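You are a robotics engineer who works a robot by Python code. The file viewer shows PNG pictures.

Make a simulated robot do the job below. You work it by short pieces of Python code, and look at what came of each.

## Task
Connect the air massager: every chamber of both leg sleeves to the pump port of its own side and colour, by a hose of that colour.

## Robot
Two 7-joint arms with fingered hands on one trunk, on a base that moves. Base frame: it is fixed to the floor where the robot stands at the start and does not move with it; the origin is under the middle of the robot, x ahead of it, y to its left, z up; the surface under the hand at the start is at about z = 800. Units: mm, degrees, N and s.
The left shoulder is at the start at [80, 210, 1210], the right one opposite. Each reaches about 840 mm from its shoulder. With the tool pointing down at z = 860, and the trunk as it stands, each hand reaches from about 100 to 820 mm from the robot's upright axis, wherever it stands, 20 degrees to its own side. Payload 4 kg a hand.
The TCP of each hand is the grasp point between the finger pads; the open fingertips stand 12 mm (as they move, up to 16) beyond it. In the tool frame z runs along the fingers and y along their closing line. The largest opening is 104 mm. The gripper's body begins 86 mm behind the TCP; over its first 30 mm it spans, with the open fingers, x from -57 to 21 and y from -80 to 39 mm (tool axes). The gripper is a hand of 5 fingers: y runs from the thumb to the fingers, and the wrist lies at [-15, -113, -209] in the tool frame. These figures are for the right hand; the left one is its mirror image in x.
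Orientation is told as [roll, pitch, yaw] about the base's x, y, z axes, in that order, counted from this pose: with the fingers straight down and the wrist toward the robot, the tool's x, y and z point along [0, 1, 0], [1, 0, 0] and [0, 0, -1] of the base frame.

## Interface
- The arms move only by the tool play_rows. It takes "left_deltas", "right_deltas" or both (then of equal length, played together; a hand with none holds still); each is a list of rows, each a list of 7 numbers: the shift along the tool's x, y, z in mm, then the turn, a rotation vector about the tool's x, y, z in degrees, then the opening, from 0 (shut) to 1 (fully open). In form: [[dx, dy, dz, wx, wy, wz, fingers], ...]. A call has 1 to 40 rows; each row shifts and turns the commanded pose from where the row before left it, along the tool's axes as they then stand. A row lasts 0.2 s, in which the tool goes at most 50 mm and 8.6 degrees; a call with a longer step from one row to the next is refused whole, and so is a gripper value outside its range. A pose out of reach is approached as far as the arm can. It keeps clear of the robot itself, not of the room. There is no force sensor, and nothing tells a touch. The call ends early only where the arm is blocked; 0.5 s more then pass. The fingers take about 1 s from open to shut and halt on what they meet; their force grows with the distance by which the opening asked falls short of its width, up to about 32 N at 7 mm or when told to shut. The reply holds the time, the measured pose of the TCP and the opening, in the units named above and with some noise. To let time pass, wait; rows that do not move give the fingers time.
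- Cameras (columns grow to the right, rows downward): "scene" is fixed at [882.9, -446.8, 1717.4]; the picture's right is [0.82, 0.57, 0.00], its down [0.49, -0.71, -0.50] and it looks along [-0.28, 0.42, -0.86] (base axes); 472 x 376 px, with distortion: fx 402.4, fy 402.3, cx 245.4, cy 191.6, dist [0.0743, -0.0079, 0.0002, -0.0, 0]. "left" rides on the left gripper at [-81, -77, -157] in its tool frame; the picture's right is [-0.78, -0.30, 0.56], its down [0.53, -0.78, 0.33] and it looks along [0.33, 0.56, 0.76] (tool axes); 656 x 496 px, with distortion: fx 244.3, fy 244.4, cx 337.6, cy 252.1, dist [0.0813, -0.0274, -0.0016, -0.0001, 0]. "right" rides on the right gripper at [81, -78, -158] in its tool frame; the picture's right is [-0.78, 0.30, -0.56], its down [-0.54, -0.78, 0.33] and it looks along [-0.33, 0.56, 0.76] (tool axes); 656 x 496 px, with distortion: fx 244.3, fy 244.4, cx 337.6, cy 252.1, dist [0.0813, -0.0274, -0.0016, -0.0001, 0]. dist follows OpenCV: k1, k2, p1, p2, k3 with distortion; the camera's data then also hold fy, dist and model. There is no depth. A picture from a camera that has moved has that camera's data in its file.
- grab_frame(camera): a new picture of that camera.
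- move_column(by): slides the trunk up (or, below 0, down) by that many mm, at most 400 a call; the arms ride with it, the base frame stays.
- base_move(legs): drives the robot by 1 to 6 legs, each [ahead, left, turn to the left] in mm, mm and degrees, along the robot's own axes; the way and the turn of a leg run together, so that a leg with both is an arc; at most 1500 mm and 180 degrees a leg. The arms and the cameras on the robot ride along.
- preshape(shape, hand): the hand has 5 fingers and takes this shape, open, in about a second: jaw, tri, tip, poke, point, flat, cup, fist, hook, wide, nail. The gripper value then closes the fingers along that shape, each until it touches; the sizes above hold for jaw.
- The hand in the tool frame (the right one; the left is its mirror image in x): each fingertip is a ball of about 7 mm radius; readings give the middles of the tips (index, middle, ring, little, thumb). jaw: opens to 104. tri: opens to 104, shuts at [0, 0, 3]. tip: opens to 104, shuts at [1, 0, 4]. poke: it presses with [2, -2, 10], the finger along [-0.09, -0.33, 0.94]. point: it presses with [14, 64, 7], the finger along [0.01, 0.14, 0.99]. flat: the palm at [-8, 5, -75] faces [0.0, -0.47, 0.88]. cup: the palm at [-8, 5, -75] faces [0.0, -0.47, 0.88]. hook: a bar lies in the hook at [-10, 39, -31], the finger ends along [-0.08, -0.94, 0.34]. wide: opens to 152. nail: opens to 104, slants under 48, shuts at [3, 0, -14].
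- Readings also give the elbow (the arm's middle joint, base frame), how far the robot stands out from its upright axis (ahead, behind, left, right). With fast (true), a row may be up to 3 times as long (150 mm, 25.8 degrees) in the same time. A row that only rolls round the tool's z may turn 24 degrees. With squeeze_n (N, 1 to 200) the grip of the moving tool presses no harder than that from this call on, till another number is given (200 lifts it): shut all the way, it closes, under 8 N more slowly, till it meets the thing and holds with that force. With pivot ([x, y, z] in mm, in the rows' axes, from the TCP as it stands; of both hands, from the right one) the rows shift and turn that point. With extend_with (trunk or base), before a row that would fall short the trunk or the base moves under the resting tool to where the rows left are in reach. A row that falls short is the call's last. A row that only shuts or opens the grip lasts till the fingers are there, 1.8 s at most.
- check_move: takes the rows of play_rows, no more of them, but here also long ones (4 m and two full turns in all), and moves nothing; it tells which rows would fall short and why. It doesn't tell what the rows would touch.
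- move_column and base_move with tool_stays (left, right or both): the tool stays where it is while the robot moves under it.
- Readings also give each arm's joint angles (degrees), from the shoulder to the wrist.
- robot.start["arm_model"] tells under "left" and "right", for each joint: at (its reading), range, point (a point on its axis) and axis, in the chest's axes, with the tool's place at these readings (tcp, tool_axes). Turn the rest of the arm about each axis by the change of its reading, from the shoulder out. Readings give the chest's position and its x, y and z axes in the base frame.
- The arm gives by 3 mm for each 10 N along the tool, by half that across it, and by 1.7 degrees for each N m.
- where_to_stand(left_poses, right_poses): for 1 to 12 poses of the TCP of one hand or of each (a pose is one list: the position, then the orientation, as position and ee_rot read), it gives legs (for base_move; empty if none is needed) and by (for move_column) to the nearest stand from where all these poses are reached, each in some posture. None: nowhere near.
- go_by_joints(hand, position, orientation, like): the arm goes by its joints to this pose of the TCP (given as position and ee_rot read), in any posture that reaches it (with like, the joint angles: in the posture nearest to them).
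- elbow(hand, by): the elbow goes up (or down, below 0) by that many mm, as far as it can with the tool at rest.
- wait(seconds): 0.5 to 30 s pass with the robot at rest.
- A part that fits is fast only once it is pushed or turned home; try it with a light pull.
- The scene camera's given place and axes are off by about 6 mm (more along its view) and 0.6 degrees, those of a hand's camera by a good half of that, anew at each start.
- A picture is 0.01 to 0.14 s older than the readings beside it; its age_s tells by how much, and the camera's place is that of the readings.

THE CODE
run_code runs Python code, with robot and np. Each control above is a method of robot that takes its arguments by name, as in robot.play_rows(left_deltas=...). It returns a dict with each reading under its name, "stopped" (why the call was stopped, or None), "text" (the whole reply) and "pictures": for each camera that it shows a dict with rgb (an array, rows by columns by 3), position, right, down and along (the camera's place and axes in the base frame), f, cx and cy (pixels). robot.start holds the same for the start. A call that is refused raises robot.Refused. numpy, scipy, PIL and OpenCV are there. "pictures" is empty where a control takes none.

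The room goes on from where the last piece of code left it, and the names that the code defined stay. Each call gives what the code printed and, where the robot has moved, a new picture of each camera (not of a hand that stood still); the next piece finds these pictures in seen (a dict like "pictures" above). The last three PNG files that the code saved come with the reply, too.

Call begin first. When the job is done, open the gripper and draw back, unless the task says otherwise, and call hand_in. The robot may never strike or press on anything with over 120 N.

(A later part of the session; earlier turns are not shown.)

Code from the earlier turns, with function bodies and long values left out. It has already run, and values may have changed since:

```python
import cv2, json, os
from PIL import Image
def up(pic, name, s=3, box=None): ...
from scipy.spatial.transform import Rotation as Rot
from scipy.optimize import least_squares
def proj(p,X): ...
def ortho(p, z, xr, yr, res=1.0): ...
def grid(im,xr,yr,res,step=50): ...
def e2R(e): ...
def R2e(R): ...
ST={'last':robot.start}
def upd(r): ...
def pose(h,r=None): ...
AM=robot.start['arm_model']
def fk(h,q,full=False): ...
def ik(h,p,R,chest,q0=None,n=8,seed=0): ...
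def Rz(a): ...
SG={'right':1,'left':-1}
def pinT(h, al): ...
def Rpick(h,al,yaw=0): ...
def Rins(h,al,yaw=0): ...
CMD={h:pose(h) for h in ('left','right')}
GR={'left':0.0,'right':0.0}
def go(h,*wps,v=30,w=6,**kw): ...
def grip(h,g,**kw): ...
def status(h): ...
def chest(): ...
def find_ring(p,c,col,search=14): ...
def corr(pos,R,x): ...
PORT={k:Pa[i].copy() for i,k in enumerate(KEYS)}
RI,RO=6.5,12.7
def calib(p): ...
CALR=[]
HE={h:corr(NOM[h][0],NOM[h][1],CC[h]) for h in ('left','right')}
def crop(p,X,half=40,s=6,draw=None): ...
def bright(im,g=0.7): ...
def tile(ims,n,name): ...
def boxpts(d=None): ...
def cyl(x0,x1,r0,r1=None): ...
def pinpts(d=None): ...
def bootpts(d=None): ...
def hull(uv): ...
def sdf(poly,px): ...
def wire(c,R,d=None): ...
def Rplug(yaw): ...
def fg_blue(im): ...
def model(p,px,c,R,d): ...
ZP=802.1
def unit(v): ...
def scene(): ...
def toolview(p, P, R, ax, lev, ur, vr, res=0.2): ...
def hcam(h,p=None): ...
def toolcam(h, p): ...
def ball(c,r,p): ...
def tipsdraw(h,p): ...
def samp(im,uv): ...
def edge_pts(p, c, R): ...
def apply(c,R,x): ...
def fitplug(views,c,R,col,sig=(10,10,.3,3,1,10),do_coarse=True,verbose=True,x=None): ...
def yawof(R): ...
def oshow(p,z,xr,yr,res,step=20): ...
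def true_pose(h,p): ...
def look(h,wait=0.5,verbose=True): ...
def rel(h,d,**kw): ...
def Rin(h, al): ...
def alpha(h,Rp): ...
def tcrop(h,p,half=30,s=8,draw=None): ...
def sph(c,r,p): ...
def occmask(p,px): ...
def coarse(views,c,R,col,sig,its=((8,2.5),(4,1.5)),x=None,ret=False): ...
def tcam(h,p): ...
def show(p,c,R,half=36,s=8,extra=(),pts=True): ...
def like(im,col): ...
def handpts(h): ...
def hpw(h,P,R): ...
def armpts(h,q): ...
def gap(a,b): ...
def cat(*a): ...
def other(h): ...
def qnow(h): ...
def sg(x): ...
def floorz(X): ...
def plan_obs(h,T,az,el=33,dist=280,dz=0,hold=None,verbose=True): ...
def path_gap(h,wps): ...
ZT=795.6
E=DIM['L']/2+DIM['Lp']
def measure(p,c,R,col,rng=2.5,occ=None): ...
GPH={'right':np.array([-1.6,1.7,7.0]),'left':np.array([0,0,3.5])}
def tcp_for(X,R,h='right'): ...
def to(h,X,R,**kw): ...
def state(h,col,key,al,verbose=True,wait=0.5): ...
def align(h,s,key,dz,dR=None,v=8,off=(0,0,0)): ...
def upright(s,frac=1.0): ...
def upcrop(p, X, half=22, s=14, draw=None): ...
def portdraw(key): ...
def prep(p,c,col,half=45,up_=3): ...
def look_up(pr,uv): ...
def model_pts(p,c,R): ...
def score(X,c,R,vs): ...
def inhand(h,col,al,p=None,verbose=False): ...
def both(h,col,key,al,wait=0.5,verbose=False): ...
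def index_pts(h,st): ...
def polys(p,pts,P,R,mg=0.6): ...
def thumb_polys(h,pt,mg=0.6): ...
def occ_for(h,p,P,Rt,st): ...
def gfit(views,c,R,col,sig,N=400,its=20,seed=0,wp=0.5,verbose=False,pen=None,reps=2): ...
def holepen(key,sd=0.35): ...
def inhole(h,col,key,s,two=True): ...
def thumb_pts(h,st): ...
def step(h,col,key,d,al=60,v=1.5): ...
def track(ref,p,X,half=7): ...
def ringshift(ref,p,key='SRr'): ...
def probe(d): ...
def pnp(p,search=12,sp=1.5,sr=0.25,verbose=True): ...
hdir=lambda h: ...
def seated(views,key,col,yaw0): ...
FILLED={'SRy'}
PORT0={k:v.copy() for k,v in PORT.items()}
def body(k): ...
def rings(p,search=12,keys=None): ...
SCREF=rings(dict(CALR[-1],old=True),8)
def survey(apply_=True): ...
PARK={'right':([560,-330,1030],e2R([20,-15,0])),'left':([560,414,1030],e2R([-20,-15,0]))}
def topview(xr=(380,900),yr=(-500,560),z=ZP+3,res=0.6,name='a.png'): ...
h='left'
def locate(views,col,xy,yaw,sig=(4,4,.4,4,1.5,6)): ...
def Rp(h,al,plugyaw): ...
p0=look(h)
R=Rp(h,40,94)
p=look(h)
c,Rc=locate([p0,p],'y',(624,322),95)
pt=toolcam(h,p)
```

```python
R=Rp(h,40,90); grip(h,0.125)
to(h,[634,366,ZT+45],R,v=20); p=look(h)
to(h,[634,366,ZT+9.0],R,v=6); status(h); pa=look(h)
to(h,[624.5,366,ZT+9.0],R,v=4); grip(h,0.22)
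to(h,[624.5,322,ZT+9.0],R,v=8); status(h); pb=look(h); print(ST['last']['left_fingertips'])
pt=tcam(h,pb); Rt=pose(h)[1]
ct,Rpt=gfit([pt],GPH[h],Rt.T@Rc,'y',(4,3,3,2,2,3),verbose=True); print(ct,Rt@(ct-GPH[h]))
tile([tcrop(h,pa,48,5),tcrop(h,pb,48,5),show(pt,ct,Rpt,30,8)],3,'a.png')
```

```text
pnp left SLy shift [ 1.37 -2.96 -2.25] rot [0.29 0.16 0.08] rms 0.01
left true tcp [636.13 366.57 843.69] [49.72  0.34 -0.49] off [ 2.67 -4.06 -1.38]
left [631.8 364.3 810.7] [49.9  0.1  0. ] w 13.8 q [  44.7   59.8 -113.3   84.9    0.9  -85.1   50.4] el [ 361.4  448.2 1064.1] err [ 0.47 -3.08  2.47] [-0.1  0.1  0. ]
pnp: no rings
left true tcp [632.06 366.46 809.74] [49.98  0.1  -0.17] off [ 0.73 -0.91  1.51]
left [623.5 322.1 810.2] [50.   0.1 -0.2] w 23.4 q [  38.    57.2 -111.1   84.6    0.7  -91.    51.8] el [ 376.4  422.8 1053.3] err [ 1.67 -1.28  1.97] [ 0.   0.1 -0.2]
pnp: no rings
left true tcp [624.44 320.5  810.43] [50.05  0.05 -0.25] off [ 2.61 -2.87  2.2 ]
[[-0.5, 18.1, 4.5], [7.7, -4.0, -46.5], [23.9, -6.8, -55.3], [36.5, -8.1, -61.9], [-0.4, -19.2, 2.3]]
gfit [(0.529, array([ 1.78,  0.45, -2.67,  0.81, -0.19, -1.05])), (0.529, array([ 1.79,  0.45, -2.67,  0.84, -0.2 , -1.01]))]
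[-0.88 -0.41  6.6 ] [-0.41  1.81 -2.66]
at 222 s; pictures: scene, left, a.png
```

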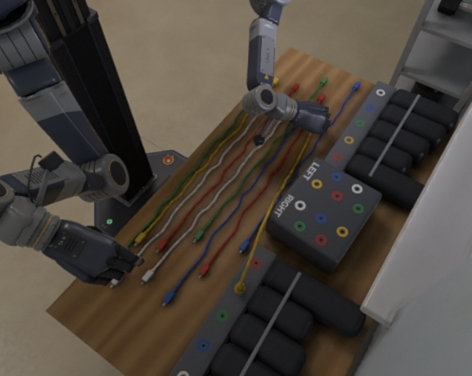

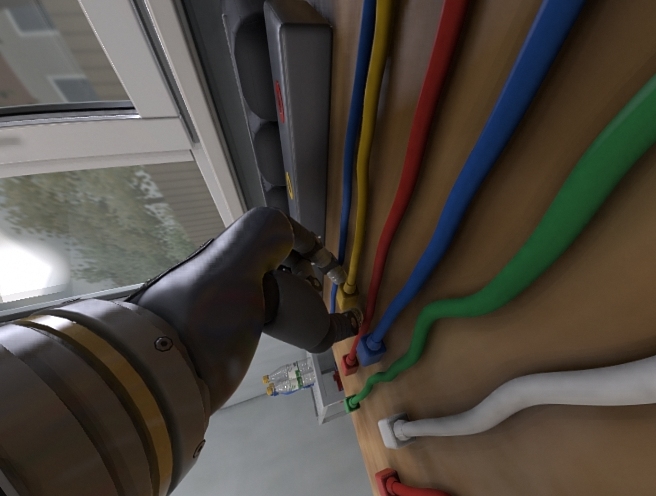

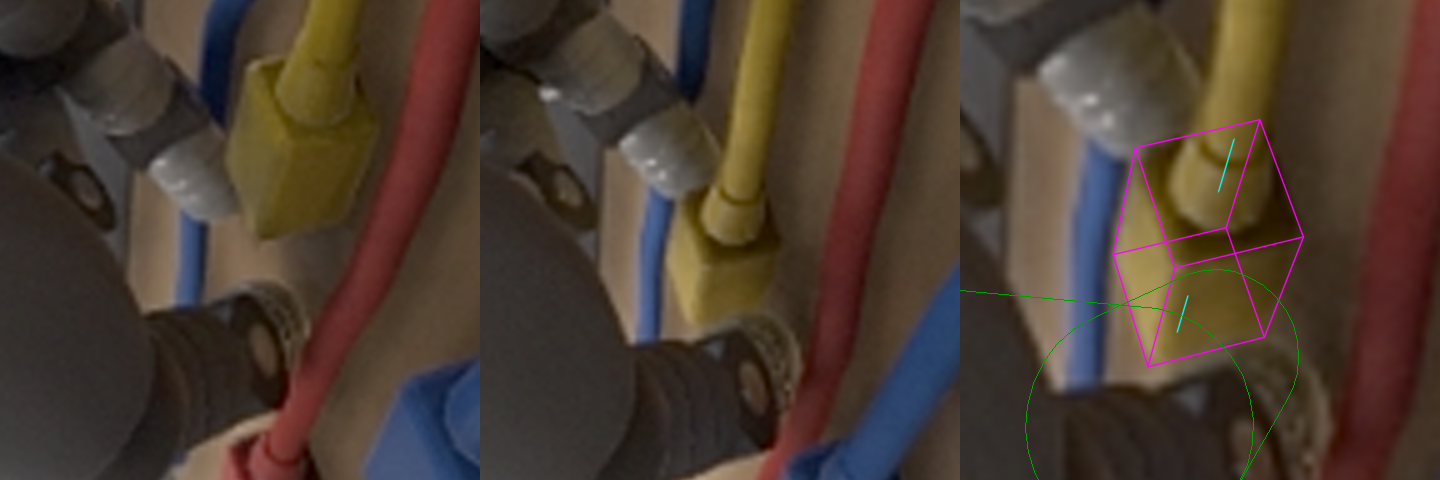

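```python
rel(h,[0,0.5,-0.7],v=2); status(h)
grip(h,0,squeeze_n=8); p1=hcam(h)
grip(h,0,squeeze_n=200); upd(robot.wait(seconds=0.5)); p2=hcam(h); status(h)
rel(h,[0,-4,25],v=6); upd(robot.wait(seconds=0.5)); p3=hcam(h); print(ST['last']['left_fingertips'])
ims=[]
for p in (p1,p2,p3):
    ct,Rpt,pt=inhand(h,'y',42,p); print(ct,np.array(alpha(h,Rpt)),ST['gs']); ims.append(show(pt,ct,Rpt,26,10))
tile(ims,3,'a.png')
```

```text
left [623.5 322.  810.5] [50.   0.1 -0.2] w 22.1 q [  38.    57.2 -111.1   84.6    0.7  -91.    51.8] el [ 376.4  422.8 1053.3] err [ 1.67 -1.88  2.97] [ 0.   0.1 -0.2]
left [624.3 321.9 810.6] [50.1  0.1 -0.2] w 5.8 q [  38.    57.2 -111.1   84.6    0.6  -91.1   51.8] el [ 376.4  422.8 1053.3] err [ 2.47 -1.98  3.07] [ 0.1  0.1 -0.2]
[[-1.2, 11.5, 4.5], [7.7, -1.9, -60.1], [25.0, -4.7, -66.7], [36.9, -5.3, -70.4], [0.3, -12.0, 2.0]]
[-1.7  -0.05  5.93] [39.84  3.09] (0.46, 0.0)
[-2.56  0.13  3.37] [41.6  -2.19] (0.43, 2.4)
[-2.4   0.05  4.46] [41.1  1.2] (0.57, 0.0)
at 227 s; pictures: scene, left, a.png
```

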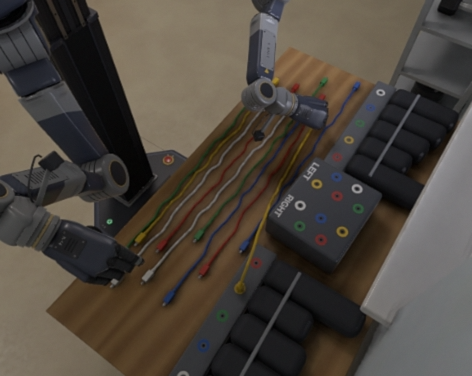

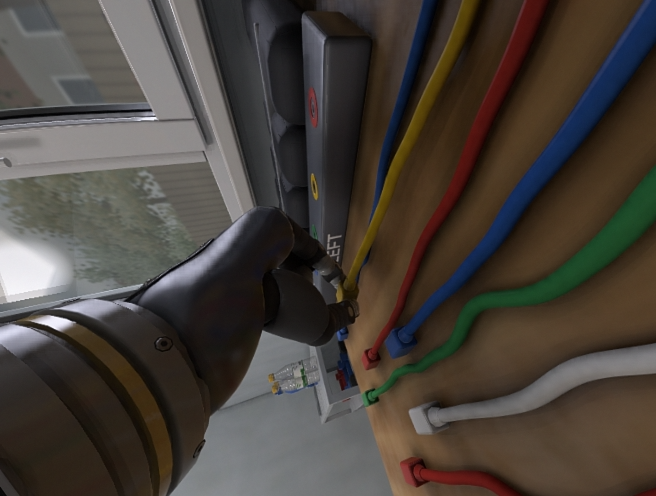

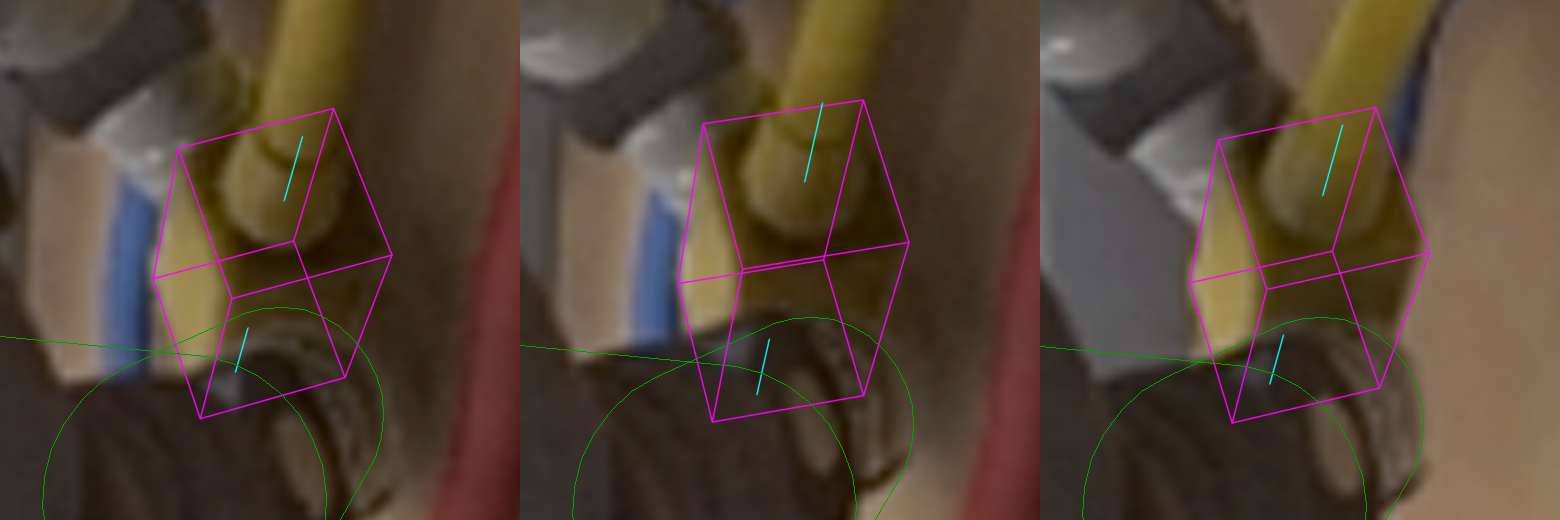

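```python
def Rx(a): return Rot.from_euler('x',a,degrees=True).as_matrix()
def Rmid(h,al,yaw): return Rx(SG[h]*-90)@Rins(h,al,yaw)
print(Rmid(h,40,60)@pinT(h,40), Rmid('right',40,-60)@pinT('right',40))
R1=Rmid(h,41,60); R2=Rins(h,41,60)
wps=[(tcp_for([640,270,900],R,h),R),(tcp_for([690,200,1020],R1,h),R1),(tcp_for([780,60,1100],R2,h),R2),(tcp_for([840,3,1060],R2,h),R2)]
print(path_gap(h,wps)); 
for w_ in wps: print(ik(h,w_[0],w_[1],chest(),q0=qnow(h),n=1))
```

```text
[-0.  1. -0.] [-0. -1. -0.]
(146, 818)
(array([  26.84,   43.93,  -77.24,   88.81,  -16.73, -101.43,   24.21]), np.float64(0.03715542150407547), np.float64(13.571839430212037), array([360.24, 360.86, 992.01]))
(array([ 11.89,  35.25, -70.05,  80.56, -72.26, -93.9 ,  62.29]), np.float64(0.056631214361339), np.float64(21.095110786390933), array([346.37, 303.88, 962.13]))
(array([-25.6 ,  58.84,  -3.5 ,  72.18, -32.96, -90.07,  90.05]), np.float64(0.0420105819114165), np.float64(24.931701438380784), array([ 408.75,  145.48, 1038.76]))
(array([-26.78,  67.77,  -8.71,  44.73, -31.61, -77.07, 104.13]), np.float64(0.015171124010577575), np.float64(37.934847997784146), array([ 428.53,  131.76, 1079.33]))
at 227 s; pictures: none, as the robot has not moved
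```

```python
ims=[]
for w_ in wps:
    ok=go(h,w_,v=18,w=5); status(h); p=hcam(h)
    ct,Rpt,pt=inhand(h,'y',42,p); print(ct,np.array(alpha(h,Rpt)),ST['gs']); ims.append(show(pt,ct,Rpt,24,10))
    if not ok: break
tile(ims,4,'a.png'); up(bright(hcam('right')['rgb']),'b.png',2)
```

```text
left [640.2 264.1 903.8] [49.9  0.1 -0.2] w 7.3 q [  27.3   64.9  -98.6   89.5    9.4 -103.6   45.1] el [ 421.8  395.2 1086. ] err [ 0.2  -3.22  1.55] [-0.1  0.1 -0.2]
[-2.53  0.08  4.71] [41.67  0.73] (0.54, 0.0)
left [ 689.2  197.5 1023.8] [ 48.6 -60.2   0.2] w 6.8 q [  14.7   59.1 -100.3   81.4  -40.8 -114.    75.4] el [ 430.8  336.7 1058.5] err [1.19 0.14 2.65] [-0.2  -0.2  -0.15]
[-2.05 -0.    5.46] [41.61  1.8 ] (0.32, 0.0)
left [ 776.1   60.8 1104.2] [-41.1   0.   60. ] w 8.0 q [-11.7  62.1 -27.9  73.6 -15.3 -96.1 101.4] el [ 438.7  208.8 1055.9] err [-1.91 -0.35  1.56] [-0.05 -0.09 -0.  ]
[-2.08  0.01  6.18] [47.75  0.44] (0.46, 0.0)
left [ 836.3    2.  1063.8] [-41.1   0.   60. ] w 7.1 q [-19.9  69.6 -27.7  46.5 -16.7 -80.8 110.3] el [ 448.9  169.2 1089.2] err [-1.71 -2.15  1.16] [-0.05 -0.09 -0.  ]
[-2.12 -0.01  6.14] [49.97  2.83] (0.49, 0.0)
at 242 s; pictures: scene, left, a.png, b.png
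```

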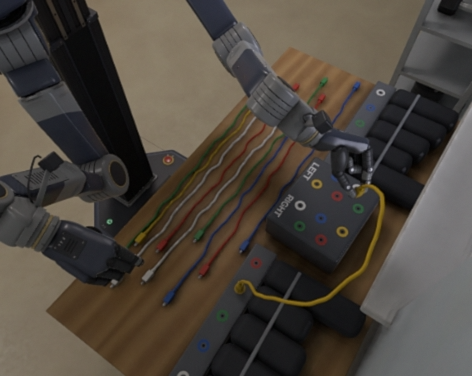

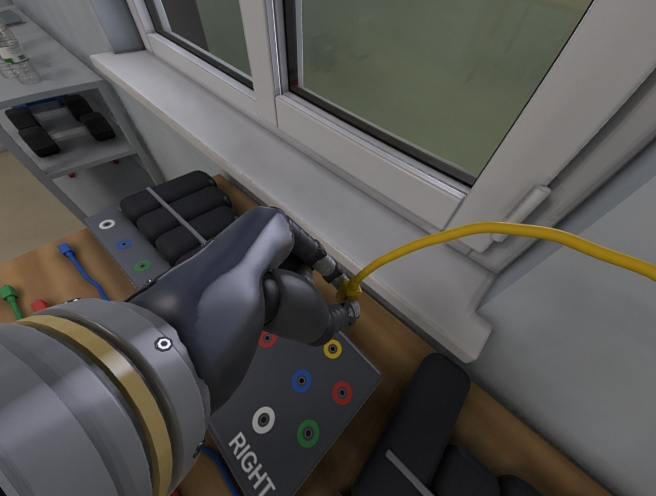

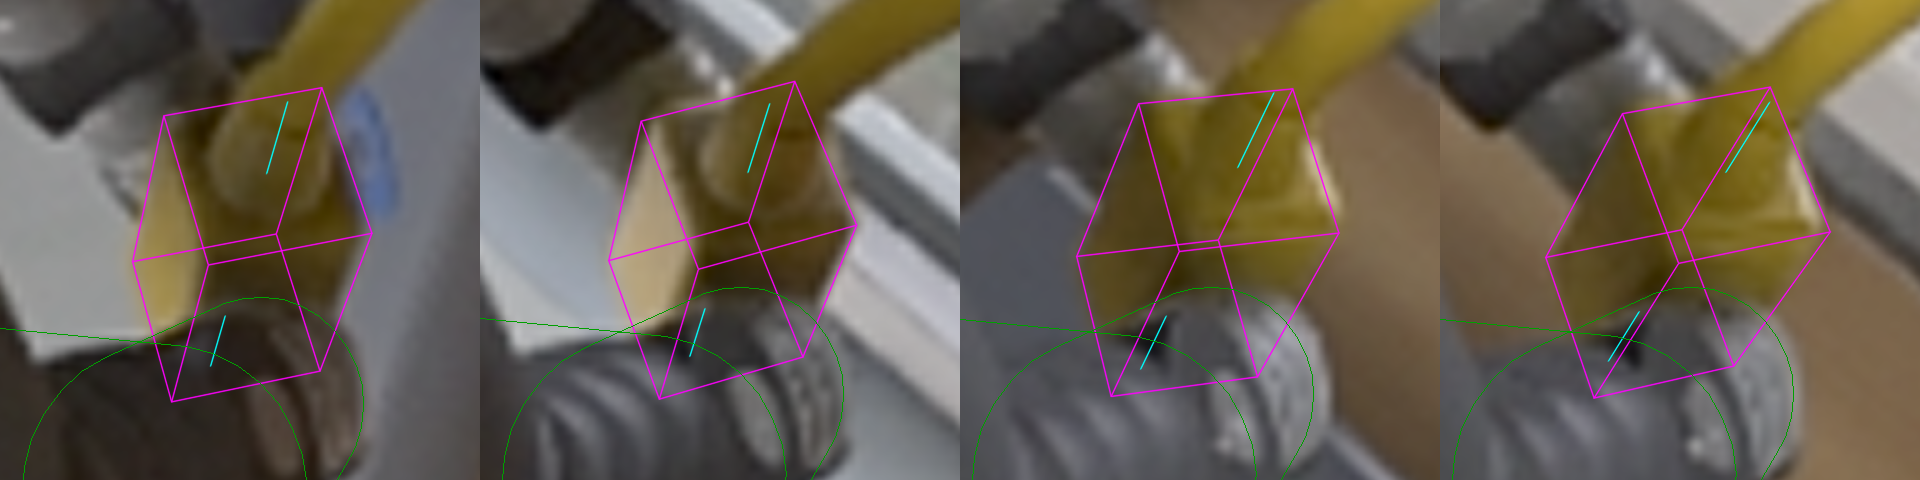

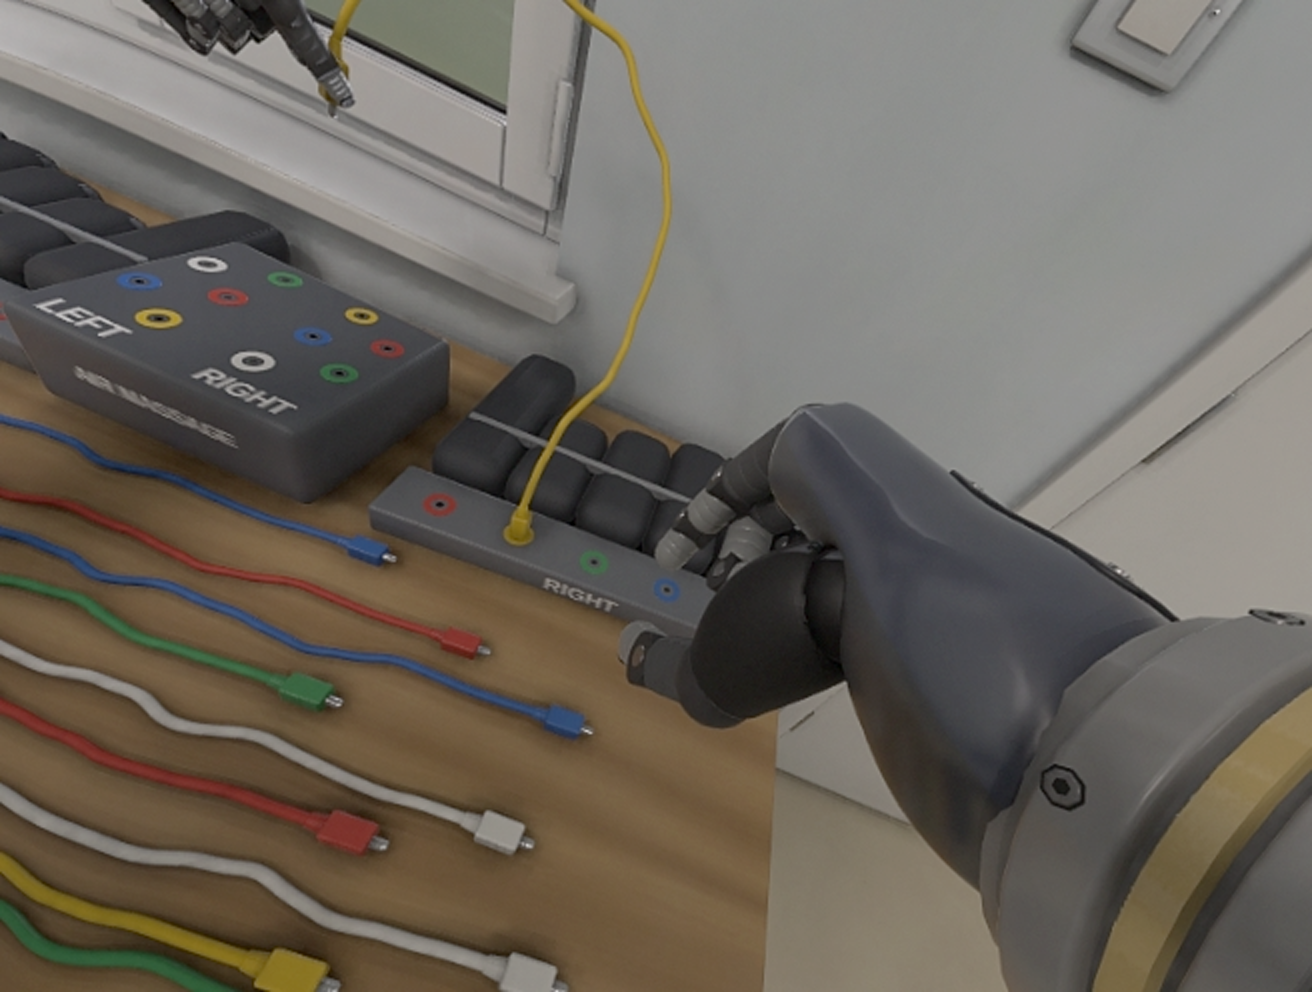

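```python
def plan_obs(h,T,az,el=25,dist=330,xmax=670,zmin=885,hold=None,verbose=True,q0=None):
    o=other(h); T=np.array(T,float); want=T+dist*np.array([np.cos(np.radians(el))*np.cos(np.radians(az)),np.cos(np.radians(el))*np.sin(np.radians(az)),np.sin(np.radians(el))])
    hp_=hold or CMD[o]; qo=qnow(o) if hold is None else ik(o,hp_[0],hp_[1],chest(),q0=qnow(o),n=1)[0]
    ob=cat(hpw(o,*hp_),armpts(o,qo),hpw(o,*CMD[o]),armpts(o,qnow(o))); lo,hi=np.array(AM[h]['range']).T; q0=np.clip(qnow(h) if q0 is None else q0,lo+12,hi-12); t,Rc=HE[h]
    def f(q):
        P,R=fk(h,q); P=P+chest(); cp=P+R@t; d=(R@Rc).T@(T-cp); ax=np.degrees(np.arctan2(d[0],d[2]))*-SG[h]; ay=np.degrees(np.arctan2(d[1],d[2]))
        hp=hpw(h,P,R); ap=armpts(h,q); al=cat(hp,ap)
        G=(np.linalg.norm(al[0][:,None]-ob[0][None],axis=2)-al[1][:,None]-ob[1][None]).min(1)
        return np.r_[(cp-want)/25,max(0,16-ax)/1.5,max(0,ax-43)/1.5,max(0,abs(ay)-35)/1.5,(ax-30)/30,ay/40,
            np.clip(zmin-(hp[0][:,2]-hp[1]),0,None)/5,np.clip(870-(ap[0][:,2]-55),0,None)*sg((ap[0][:,0]-330)/20)/8,np.clip(hp[0][:,0]+hp[1]-xmax,0,None)/4,np.clip(60-G,0,None)/4,(q-q0)/60]
    r=least_squares(f,q0,bounds=(lo+11,hi-11),x_scale=20,max_nfev=100); q=r.x; P,R=fk(h,q); P=P+chest(); cp=P+R@t; v=cp-T
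    if verbose: print('obs',h,P.round(),R2e(R).round(),'q',q.round(),'cost %.1f dist %.0f az %.0f el %.0f gap %.0f'%(r.cost,np.linalg.norm(v),np.degrees(np.arctan2(v[1],v[0])),np.degrees(np.arcsin(v[2]/np.linalg.norm(v))),gap(cat(hpw(h,P,R),armpts(h,q)),ob)),'low',round((hpw(h,P,R)[0][:,2]-handpts(h)[:,3]).min()))
    return P,R
R2=Rins(h,45,68); print(ik(h,tcp_for(PORT['PRy']+[0,0,12],R2,h),R2,chest(),q0=qnow(h),n=1))
to(h,PORT['PRy']+[0,0,60],R2,v=15,w=4); status(h)
s=state(h,'y','PRy',52)
Po,Ro=plan_obs('right',PORT['PRy']+[0,0,12],-135,18,400); print(path_gap('right',[(Po,Ro)]))
tile([s['img']],1,'a.png')
```

```text
(array([-29.69,  60.88, -10.05,  22.62, -45.05, -60.29, 135.77]), np.float64(0.009628719681793347), np.float64(20.62302036147113), array([ 408.09,  127.12, 1047.37]))
left [843.8   5.9 946.5] [-44.9  -0.1  67.7] w 7.1 q [-23.3  62.  -29.7  34.4 -26.  -70.5 131.5] el [ 424.3  160.3 1058.2] err [ 0.29 -2.53  2.45] [ 0.13  0.05 -0.3 ]
pnp left PRr PRb PRg SLr SLy SLg SLb SLw shift [-1.32  0.25  0.84] rot [-0.02 -0.18  0.05] rms 0.05
left true tcp [842.62   5.04 945.42] [-44.74   0.02  67.79] off [-0.89 -3.39  1.37]
in hand [-2.36 -0.05  6.42] [49.76  1.19] n [] | tip-port [-1.8   0.39 39.72] axis [-0.07  0.05 -1.  ] | err [ 0.29 -2.53  2.45] [ 0.13  0.06 -0.2 ]
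obs right [ 639. -253.  899.] [ 42.   0. -23.] q [  3.  19.  36.  95.  33. -80.   1.] cost 3.0 dist 437 az -138 el 23 gap 145 low 884
(145, 884)
at 246 s; pictures: scene, left, a.png
```

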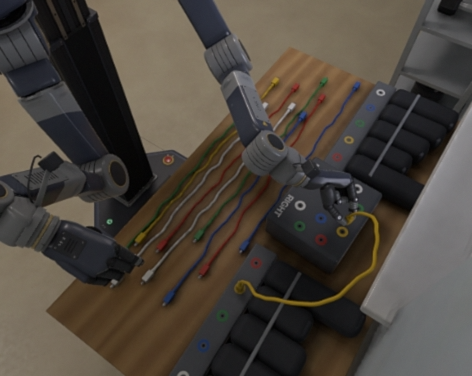

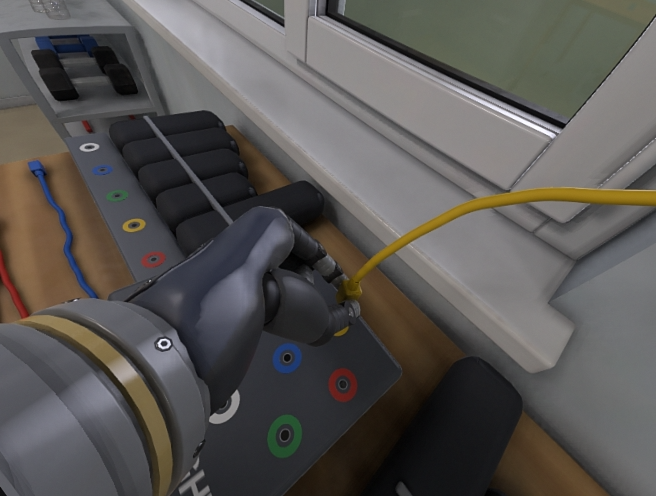

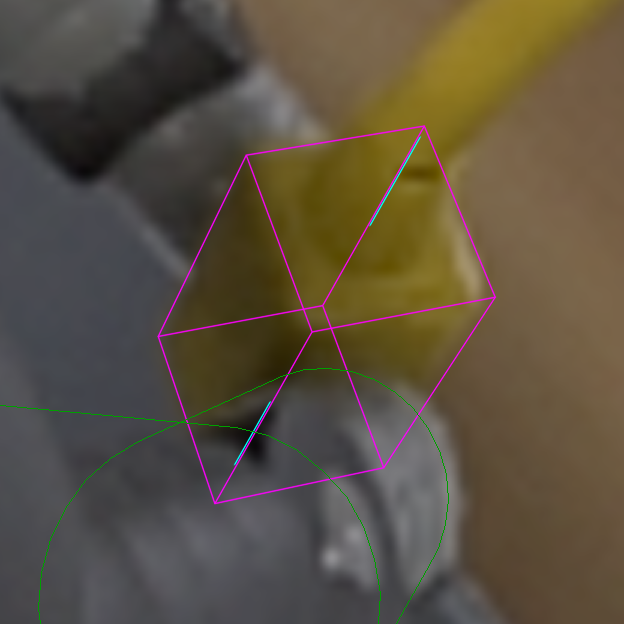

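```python
go('right',(Po,Ro),v=25,w=6)
align(h,s,'PRy',7,v=8)
s=both(h,'y','PRy',50,verbose=True); status(h)
p=occ_for(h,s['p'],s['P'],s['Rt'],None); po=occ_for(h,s['po'],s['P'],s['Rt'],None)
c2,R2w=gfit([p,po],s['cw'],s['Rw'],'y',(3,3,3,3,3,3),verbose=True); print('two: in hand',s['Rt'].T@(c2-s['P']),np.array(alpha(h,s['Rt'].T@R2w)),'tip-port',c2+E*R2w[:,0]-PORT['PRy'])
X=PORT['PRy']+[0,0,18]
tile([cv2.resize(s['img'],(560,560)),upcrop(po,X,20,14),upcrop(po,X,20,14,wire(s['cw'],s['Rw'])+portdraw('PRy')),show(p,c2,R2w,20,14),upcrop(po,X,20,14,wire(c2,R2w)+portdraw('PRy'))],3,'a.png')
```

```text
pnp left PRr PRg SLr SLy SLg SLb SLw shift [-0.49 -0.36 -0.29] rot [-0.09 -0.18  0.07] rms 0.04
left true tcp [844.88   5.96 911.85] [-44.78  -0.01  67.8 ] off [-0.43 -2.08  0.52]
in hand [-2.5  -0.02  5.92] [50.19  1.93] n [] | tip-port [0.21 1.77 6.63] axis [-0.07  0.07 -0.99] | err [-0.21 -2.04  1.67] [-0.06  0.13 -0.2 ]
pnp right PLr PRy PRr PRg PRw SRr shift [ 0.26 -1.22 -0.53] rot [0.02 0.04 0.  ] rms 0.03
right true tcp [ 639.61 -255.41  897.8 ] [ 41.99   0.17 -23.35] off [ 0.84 -2.07 -1.53]
left [845.1   6.  913. ] [-44.9   0.1  67.8] w 7.2 q [-24.3  61.4 -30.2  28.7 -27.3 -65.9 135.7] el [ 421.6  154.1 1049. ] err [-0.21 -2.04  1.67] [-0.06  0.13 -0.2 ]
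gfit [(0.421, array([ 1.26,  0.55,  0.59, -0.2 , -0.11, -0.06])), (0.421, array([ 1.26,  0.54,  0.59, -0.18, -0.07, -0.07]))]
two: in hand [-1.91  0.6   7.15] [50.08  1.87] tip-port [0.88 2.14 5.33]
at 251 s; pictures: scene, right, left, a.png
```

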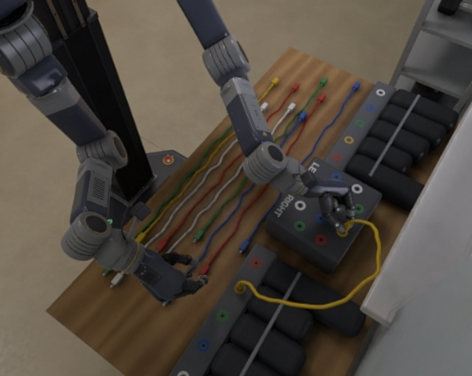

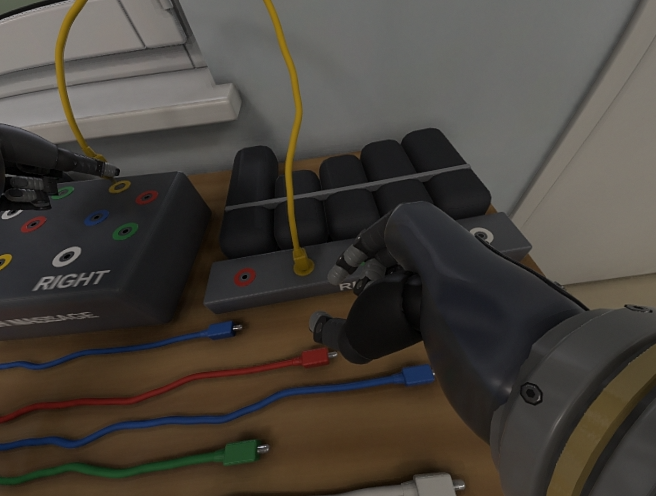

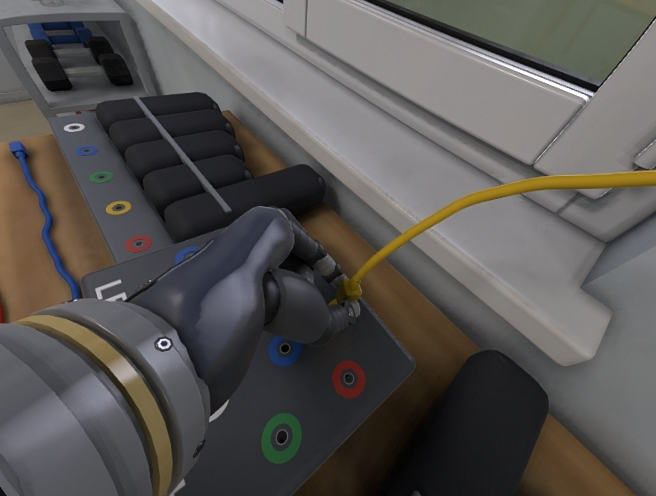

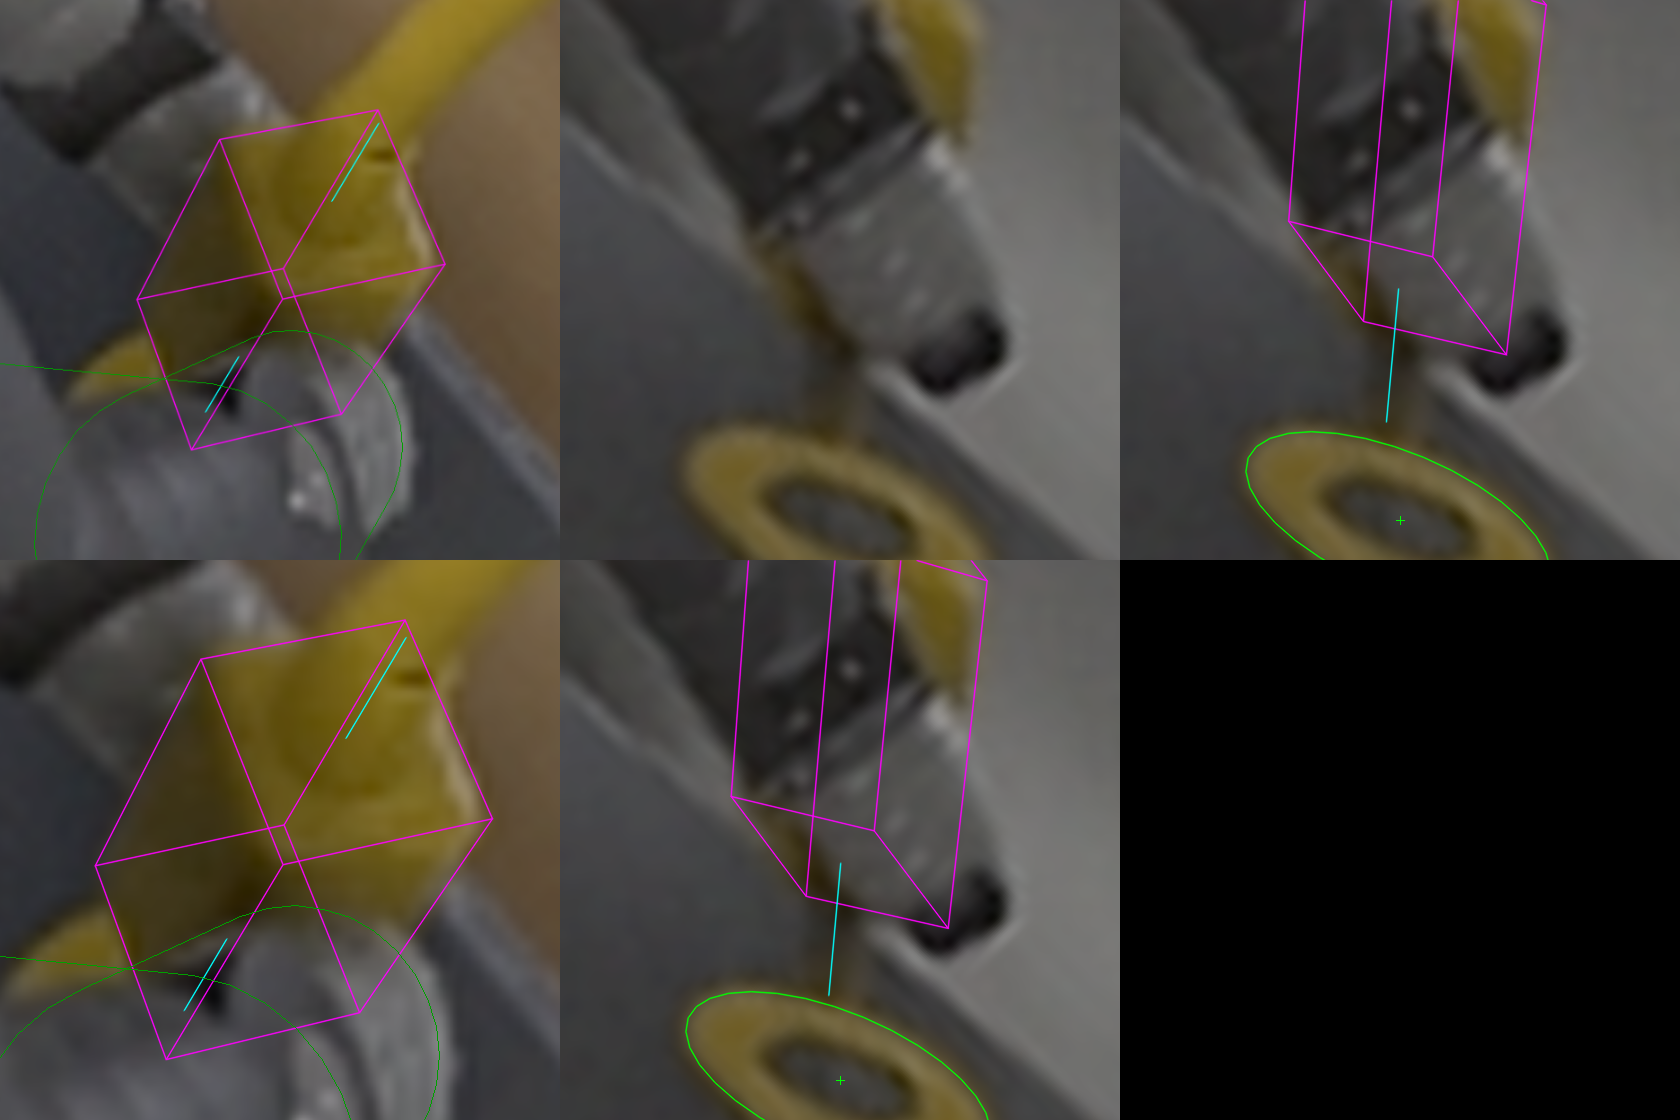

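```python
GPH['left']=np.array([0.6,0.6,4.7])
rel(h,[-1.3,-1.6,-2],v=2); s1=both(h,'y','PRy',50)
rel(h,[-0.7*s1['d'][0],-0.7*s1['d'][1],-2.5-s1['d'][2]],v=2); s2=both(h,'y','PRy',50); inhole(h,'y','PRy',s2)
tile(s1['imgs']+s2['imgs']+s2['himgs'],3,'a.png')
```

```text
in hand [-2.2   0.58  6.92] [50.05  2.46] n [] | tip-port [-0.81  0.56  3.25] axis [-0.07  0.07 -0.99] | err [-0.41 -2.04  0.57] [-0.06  0.13 -0.2 ]
in hand [-3.58  0.7   3.79] [50.32 -3.74] n [] | tip-port [-1.72 -1.44  1.35] axis [-0.11 -0.02 -0.99] | err [ 1.22 -1.34  2.23] [ 0.06 -0.13 -0.2 ]
in hole: gap 8.9 centre [2.37 0.21] axis [-0.1  -0.01 -0.99] in hand [-2.49  2.3   6.29] (0.39, 0.0)
at 257 s; pictures: scene, left, a.png
```

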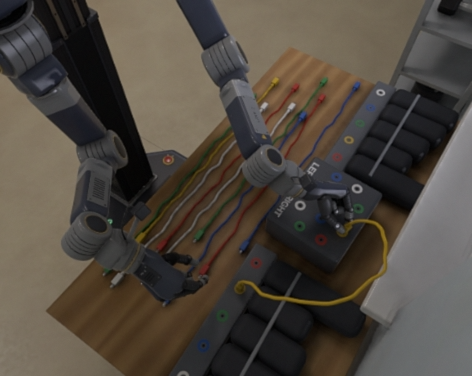

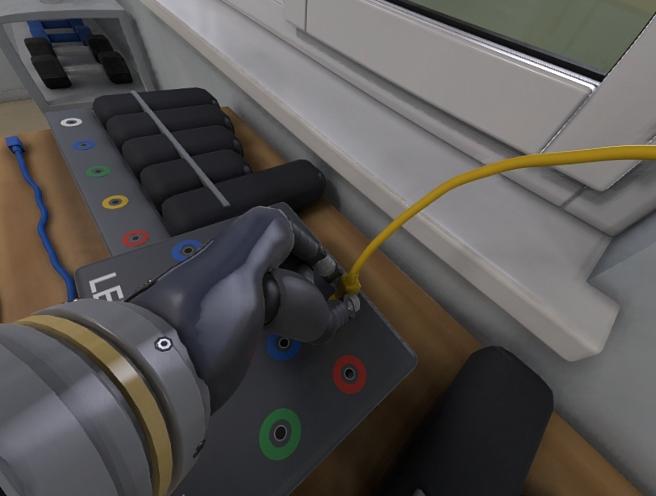

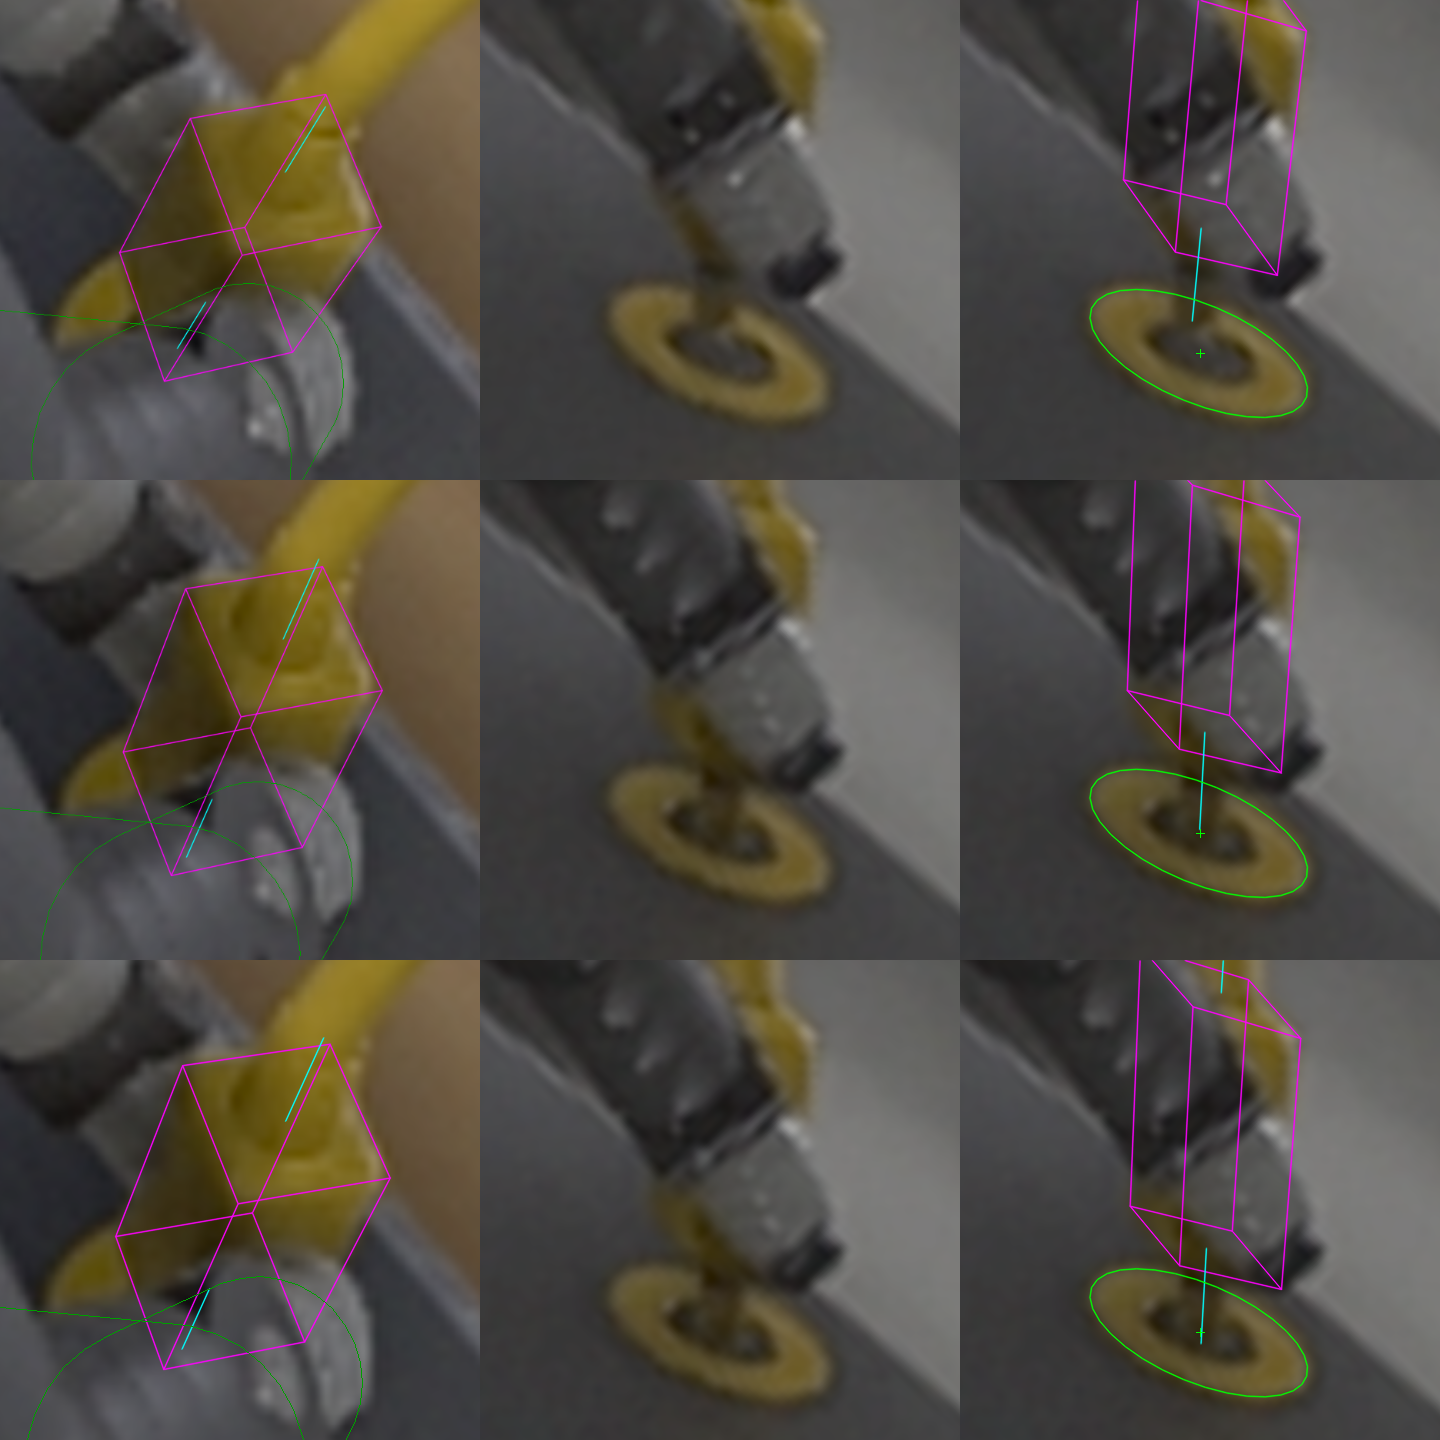

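```python
def step(h,col,key,d,v=1.5):
    rel(h,d,v=v); upd(robot.wait(seconds=0.5)); p=look(h,wait=0,verbose=False); P,Rt=true_pose(h,p)
    s=dict(p=p,P=P,Rt=Rt,cw=P+Rt@GPH[h],po=look(other(h),wait=0,verbose=False)); inhole(h,col,key,s)
    s['push']=P[2]-CMD[h][0][2]-OFF0[h][2]
    print('   pinch-port',s['cw']-PORT[key],'give',P-CMD[h][0]-OFF0[h]); return s
OFF0={'left':np.array([-0.6,-2.1,0.0]),'right':np.zeros(3)}
ims=[]
s=step(h,'y','PRy',[-2.4,-0.2,-0.5]); ims+=s['himgs']
for i in range(2):
    c=(s['hc']-PORT['PRy'])[:2]
    s=step(h,'y','PRy',[*(-0.8*c),-2.5]); ims+=s['himgs']
tile(ims,3,'a.png')
```

```text
in hole: gap 8.3 centre [1.92 1.1 ] axis [-0.09 -0.05 -1.  ] in hand [-2.24  3.43  6.87] (0.37, 0.5)
   pinch-port [-2.43 -0.18 20.36] give [1.56 0.04 1.23]
in hole: gap 7.0 centre [0.54 0.64] axis [-0.03 -0.03 -1.  ] in hand [-1.63  4.02  7.15] (0.38, 0.0)
   pinch-port [-3.82 -1.28 19.63] give [ 1.69 -0.17  2.99]
in hole: gap 6.8 centre [-0.02  0.41] axis [ 0.   -0.02 -1.  ] in hand [-1.29  4.2   7.14] (0.38, 0.0)
   pinch-port [-4.22 -1.76 19.63] give [ 1.72 -0.13  5.49]
at 263 s; pictures: scene, left, a.png
```

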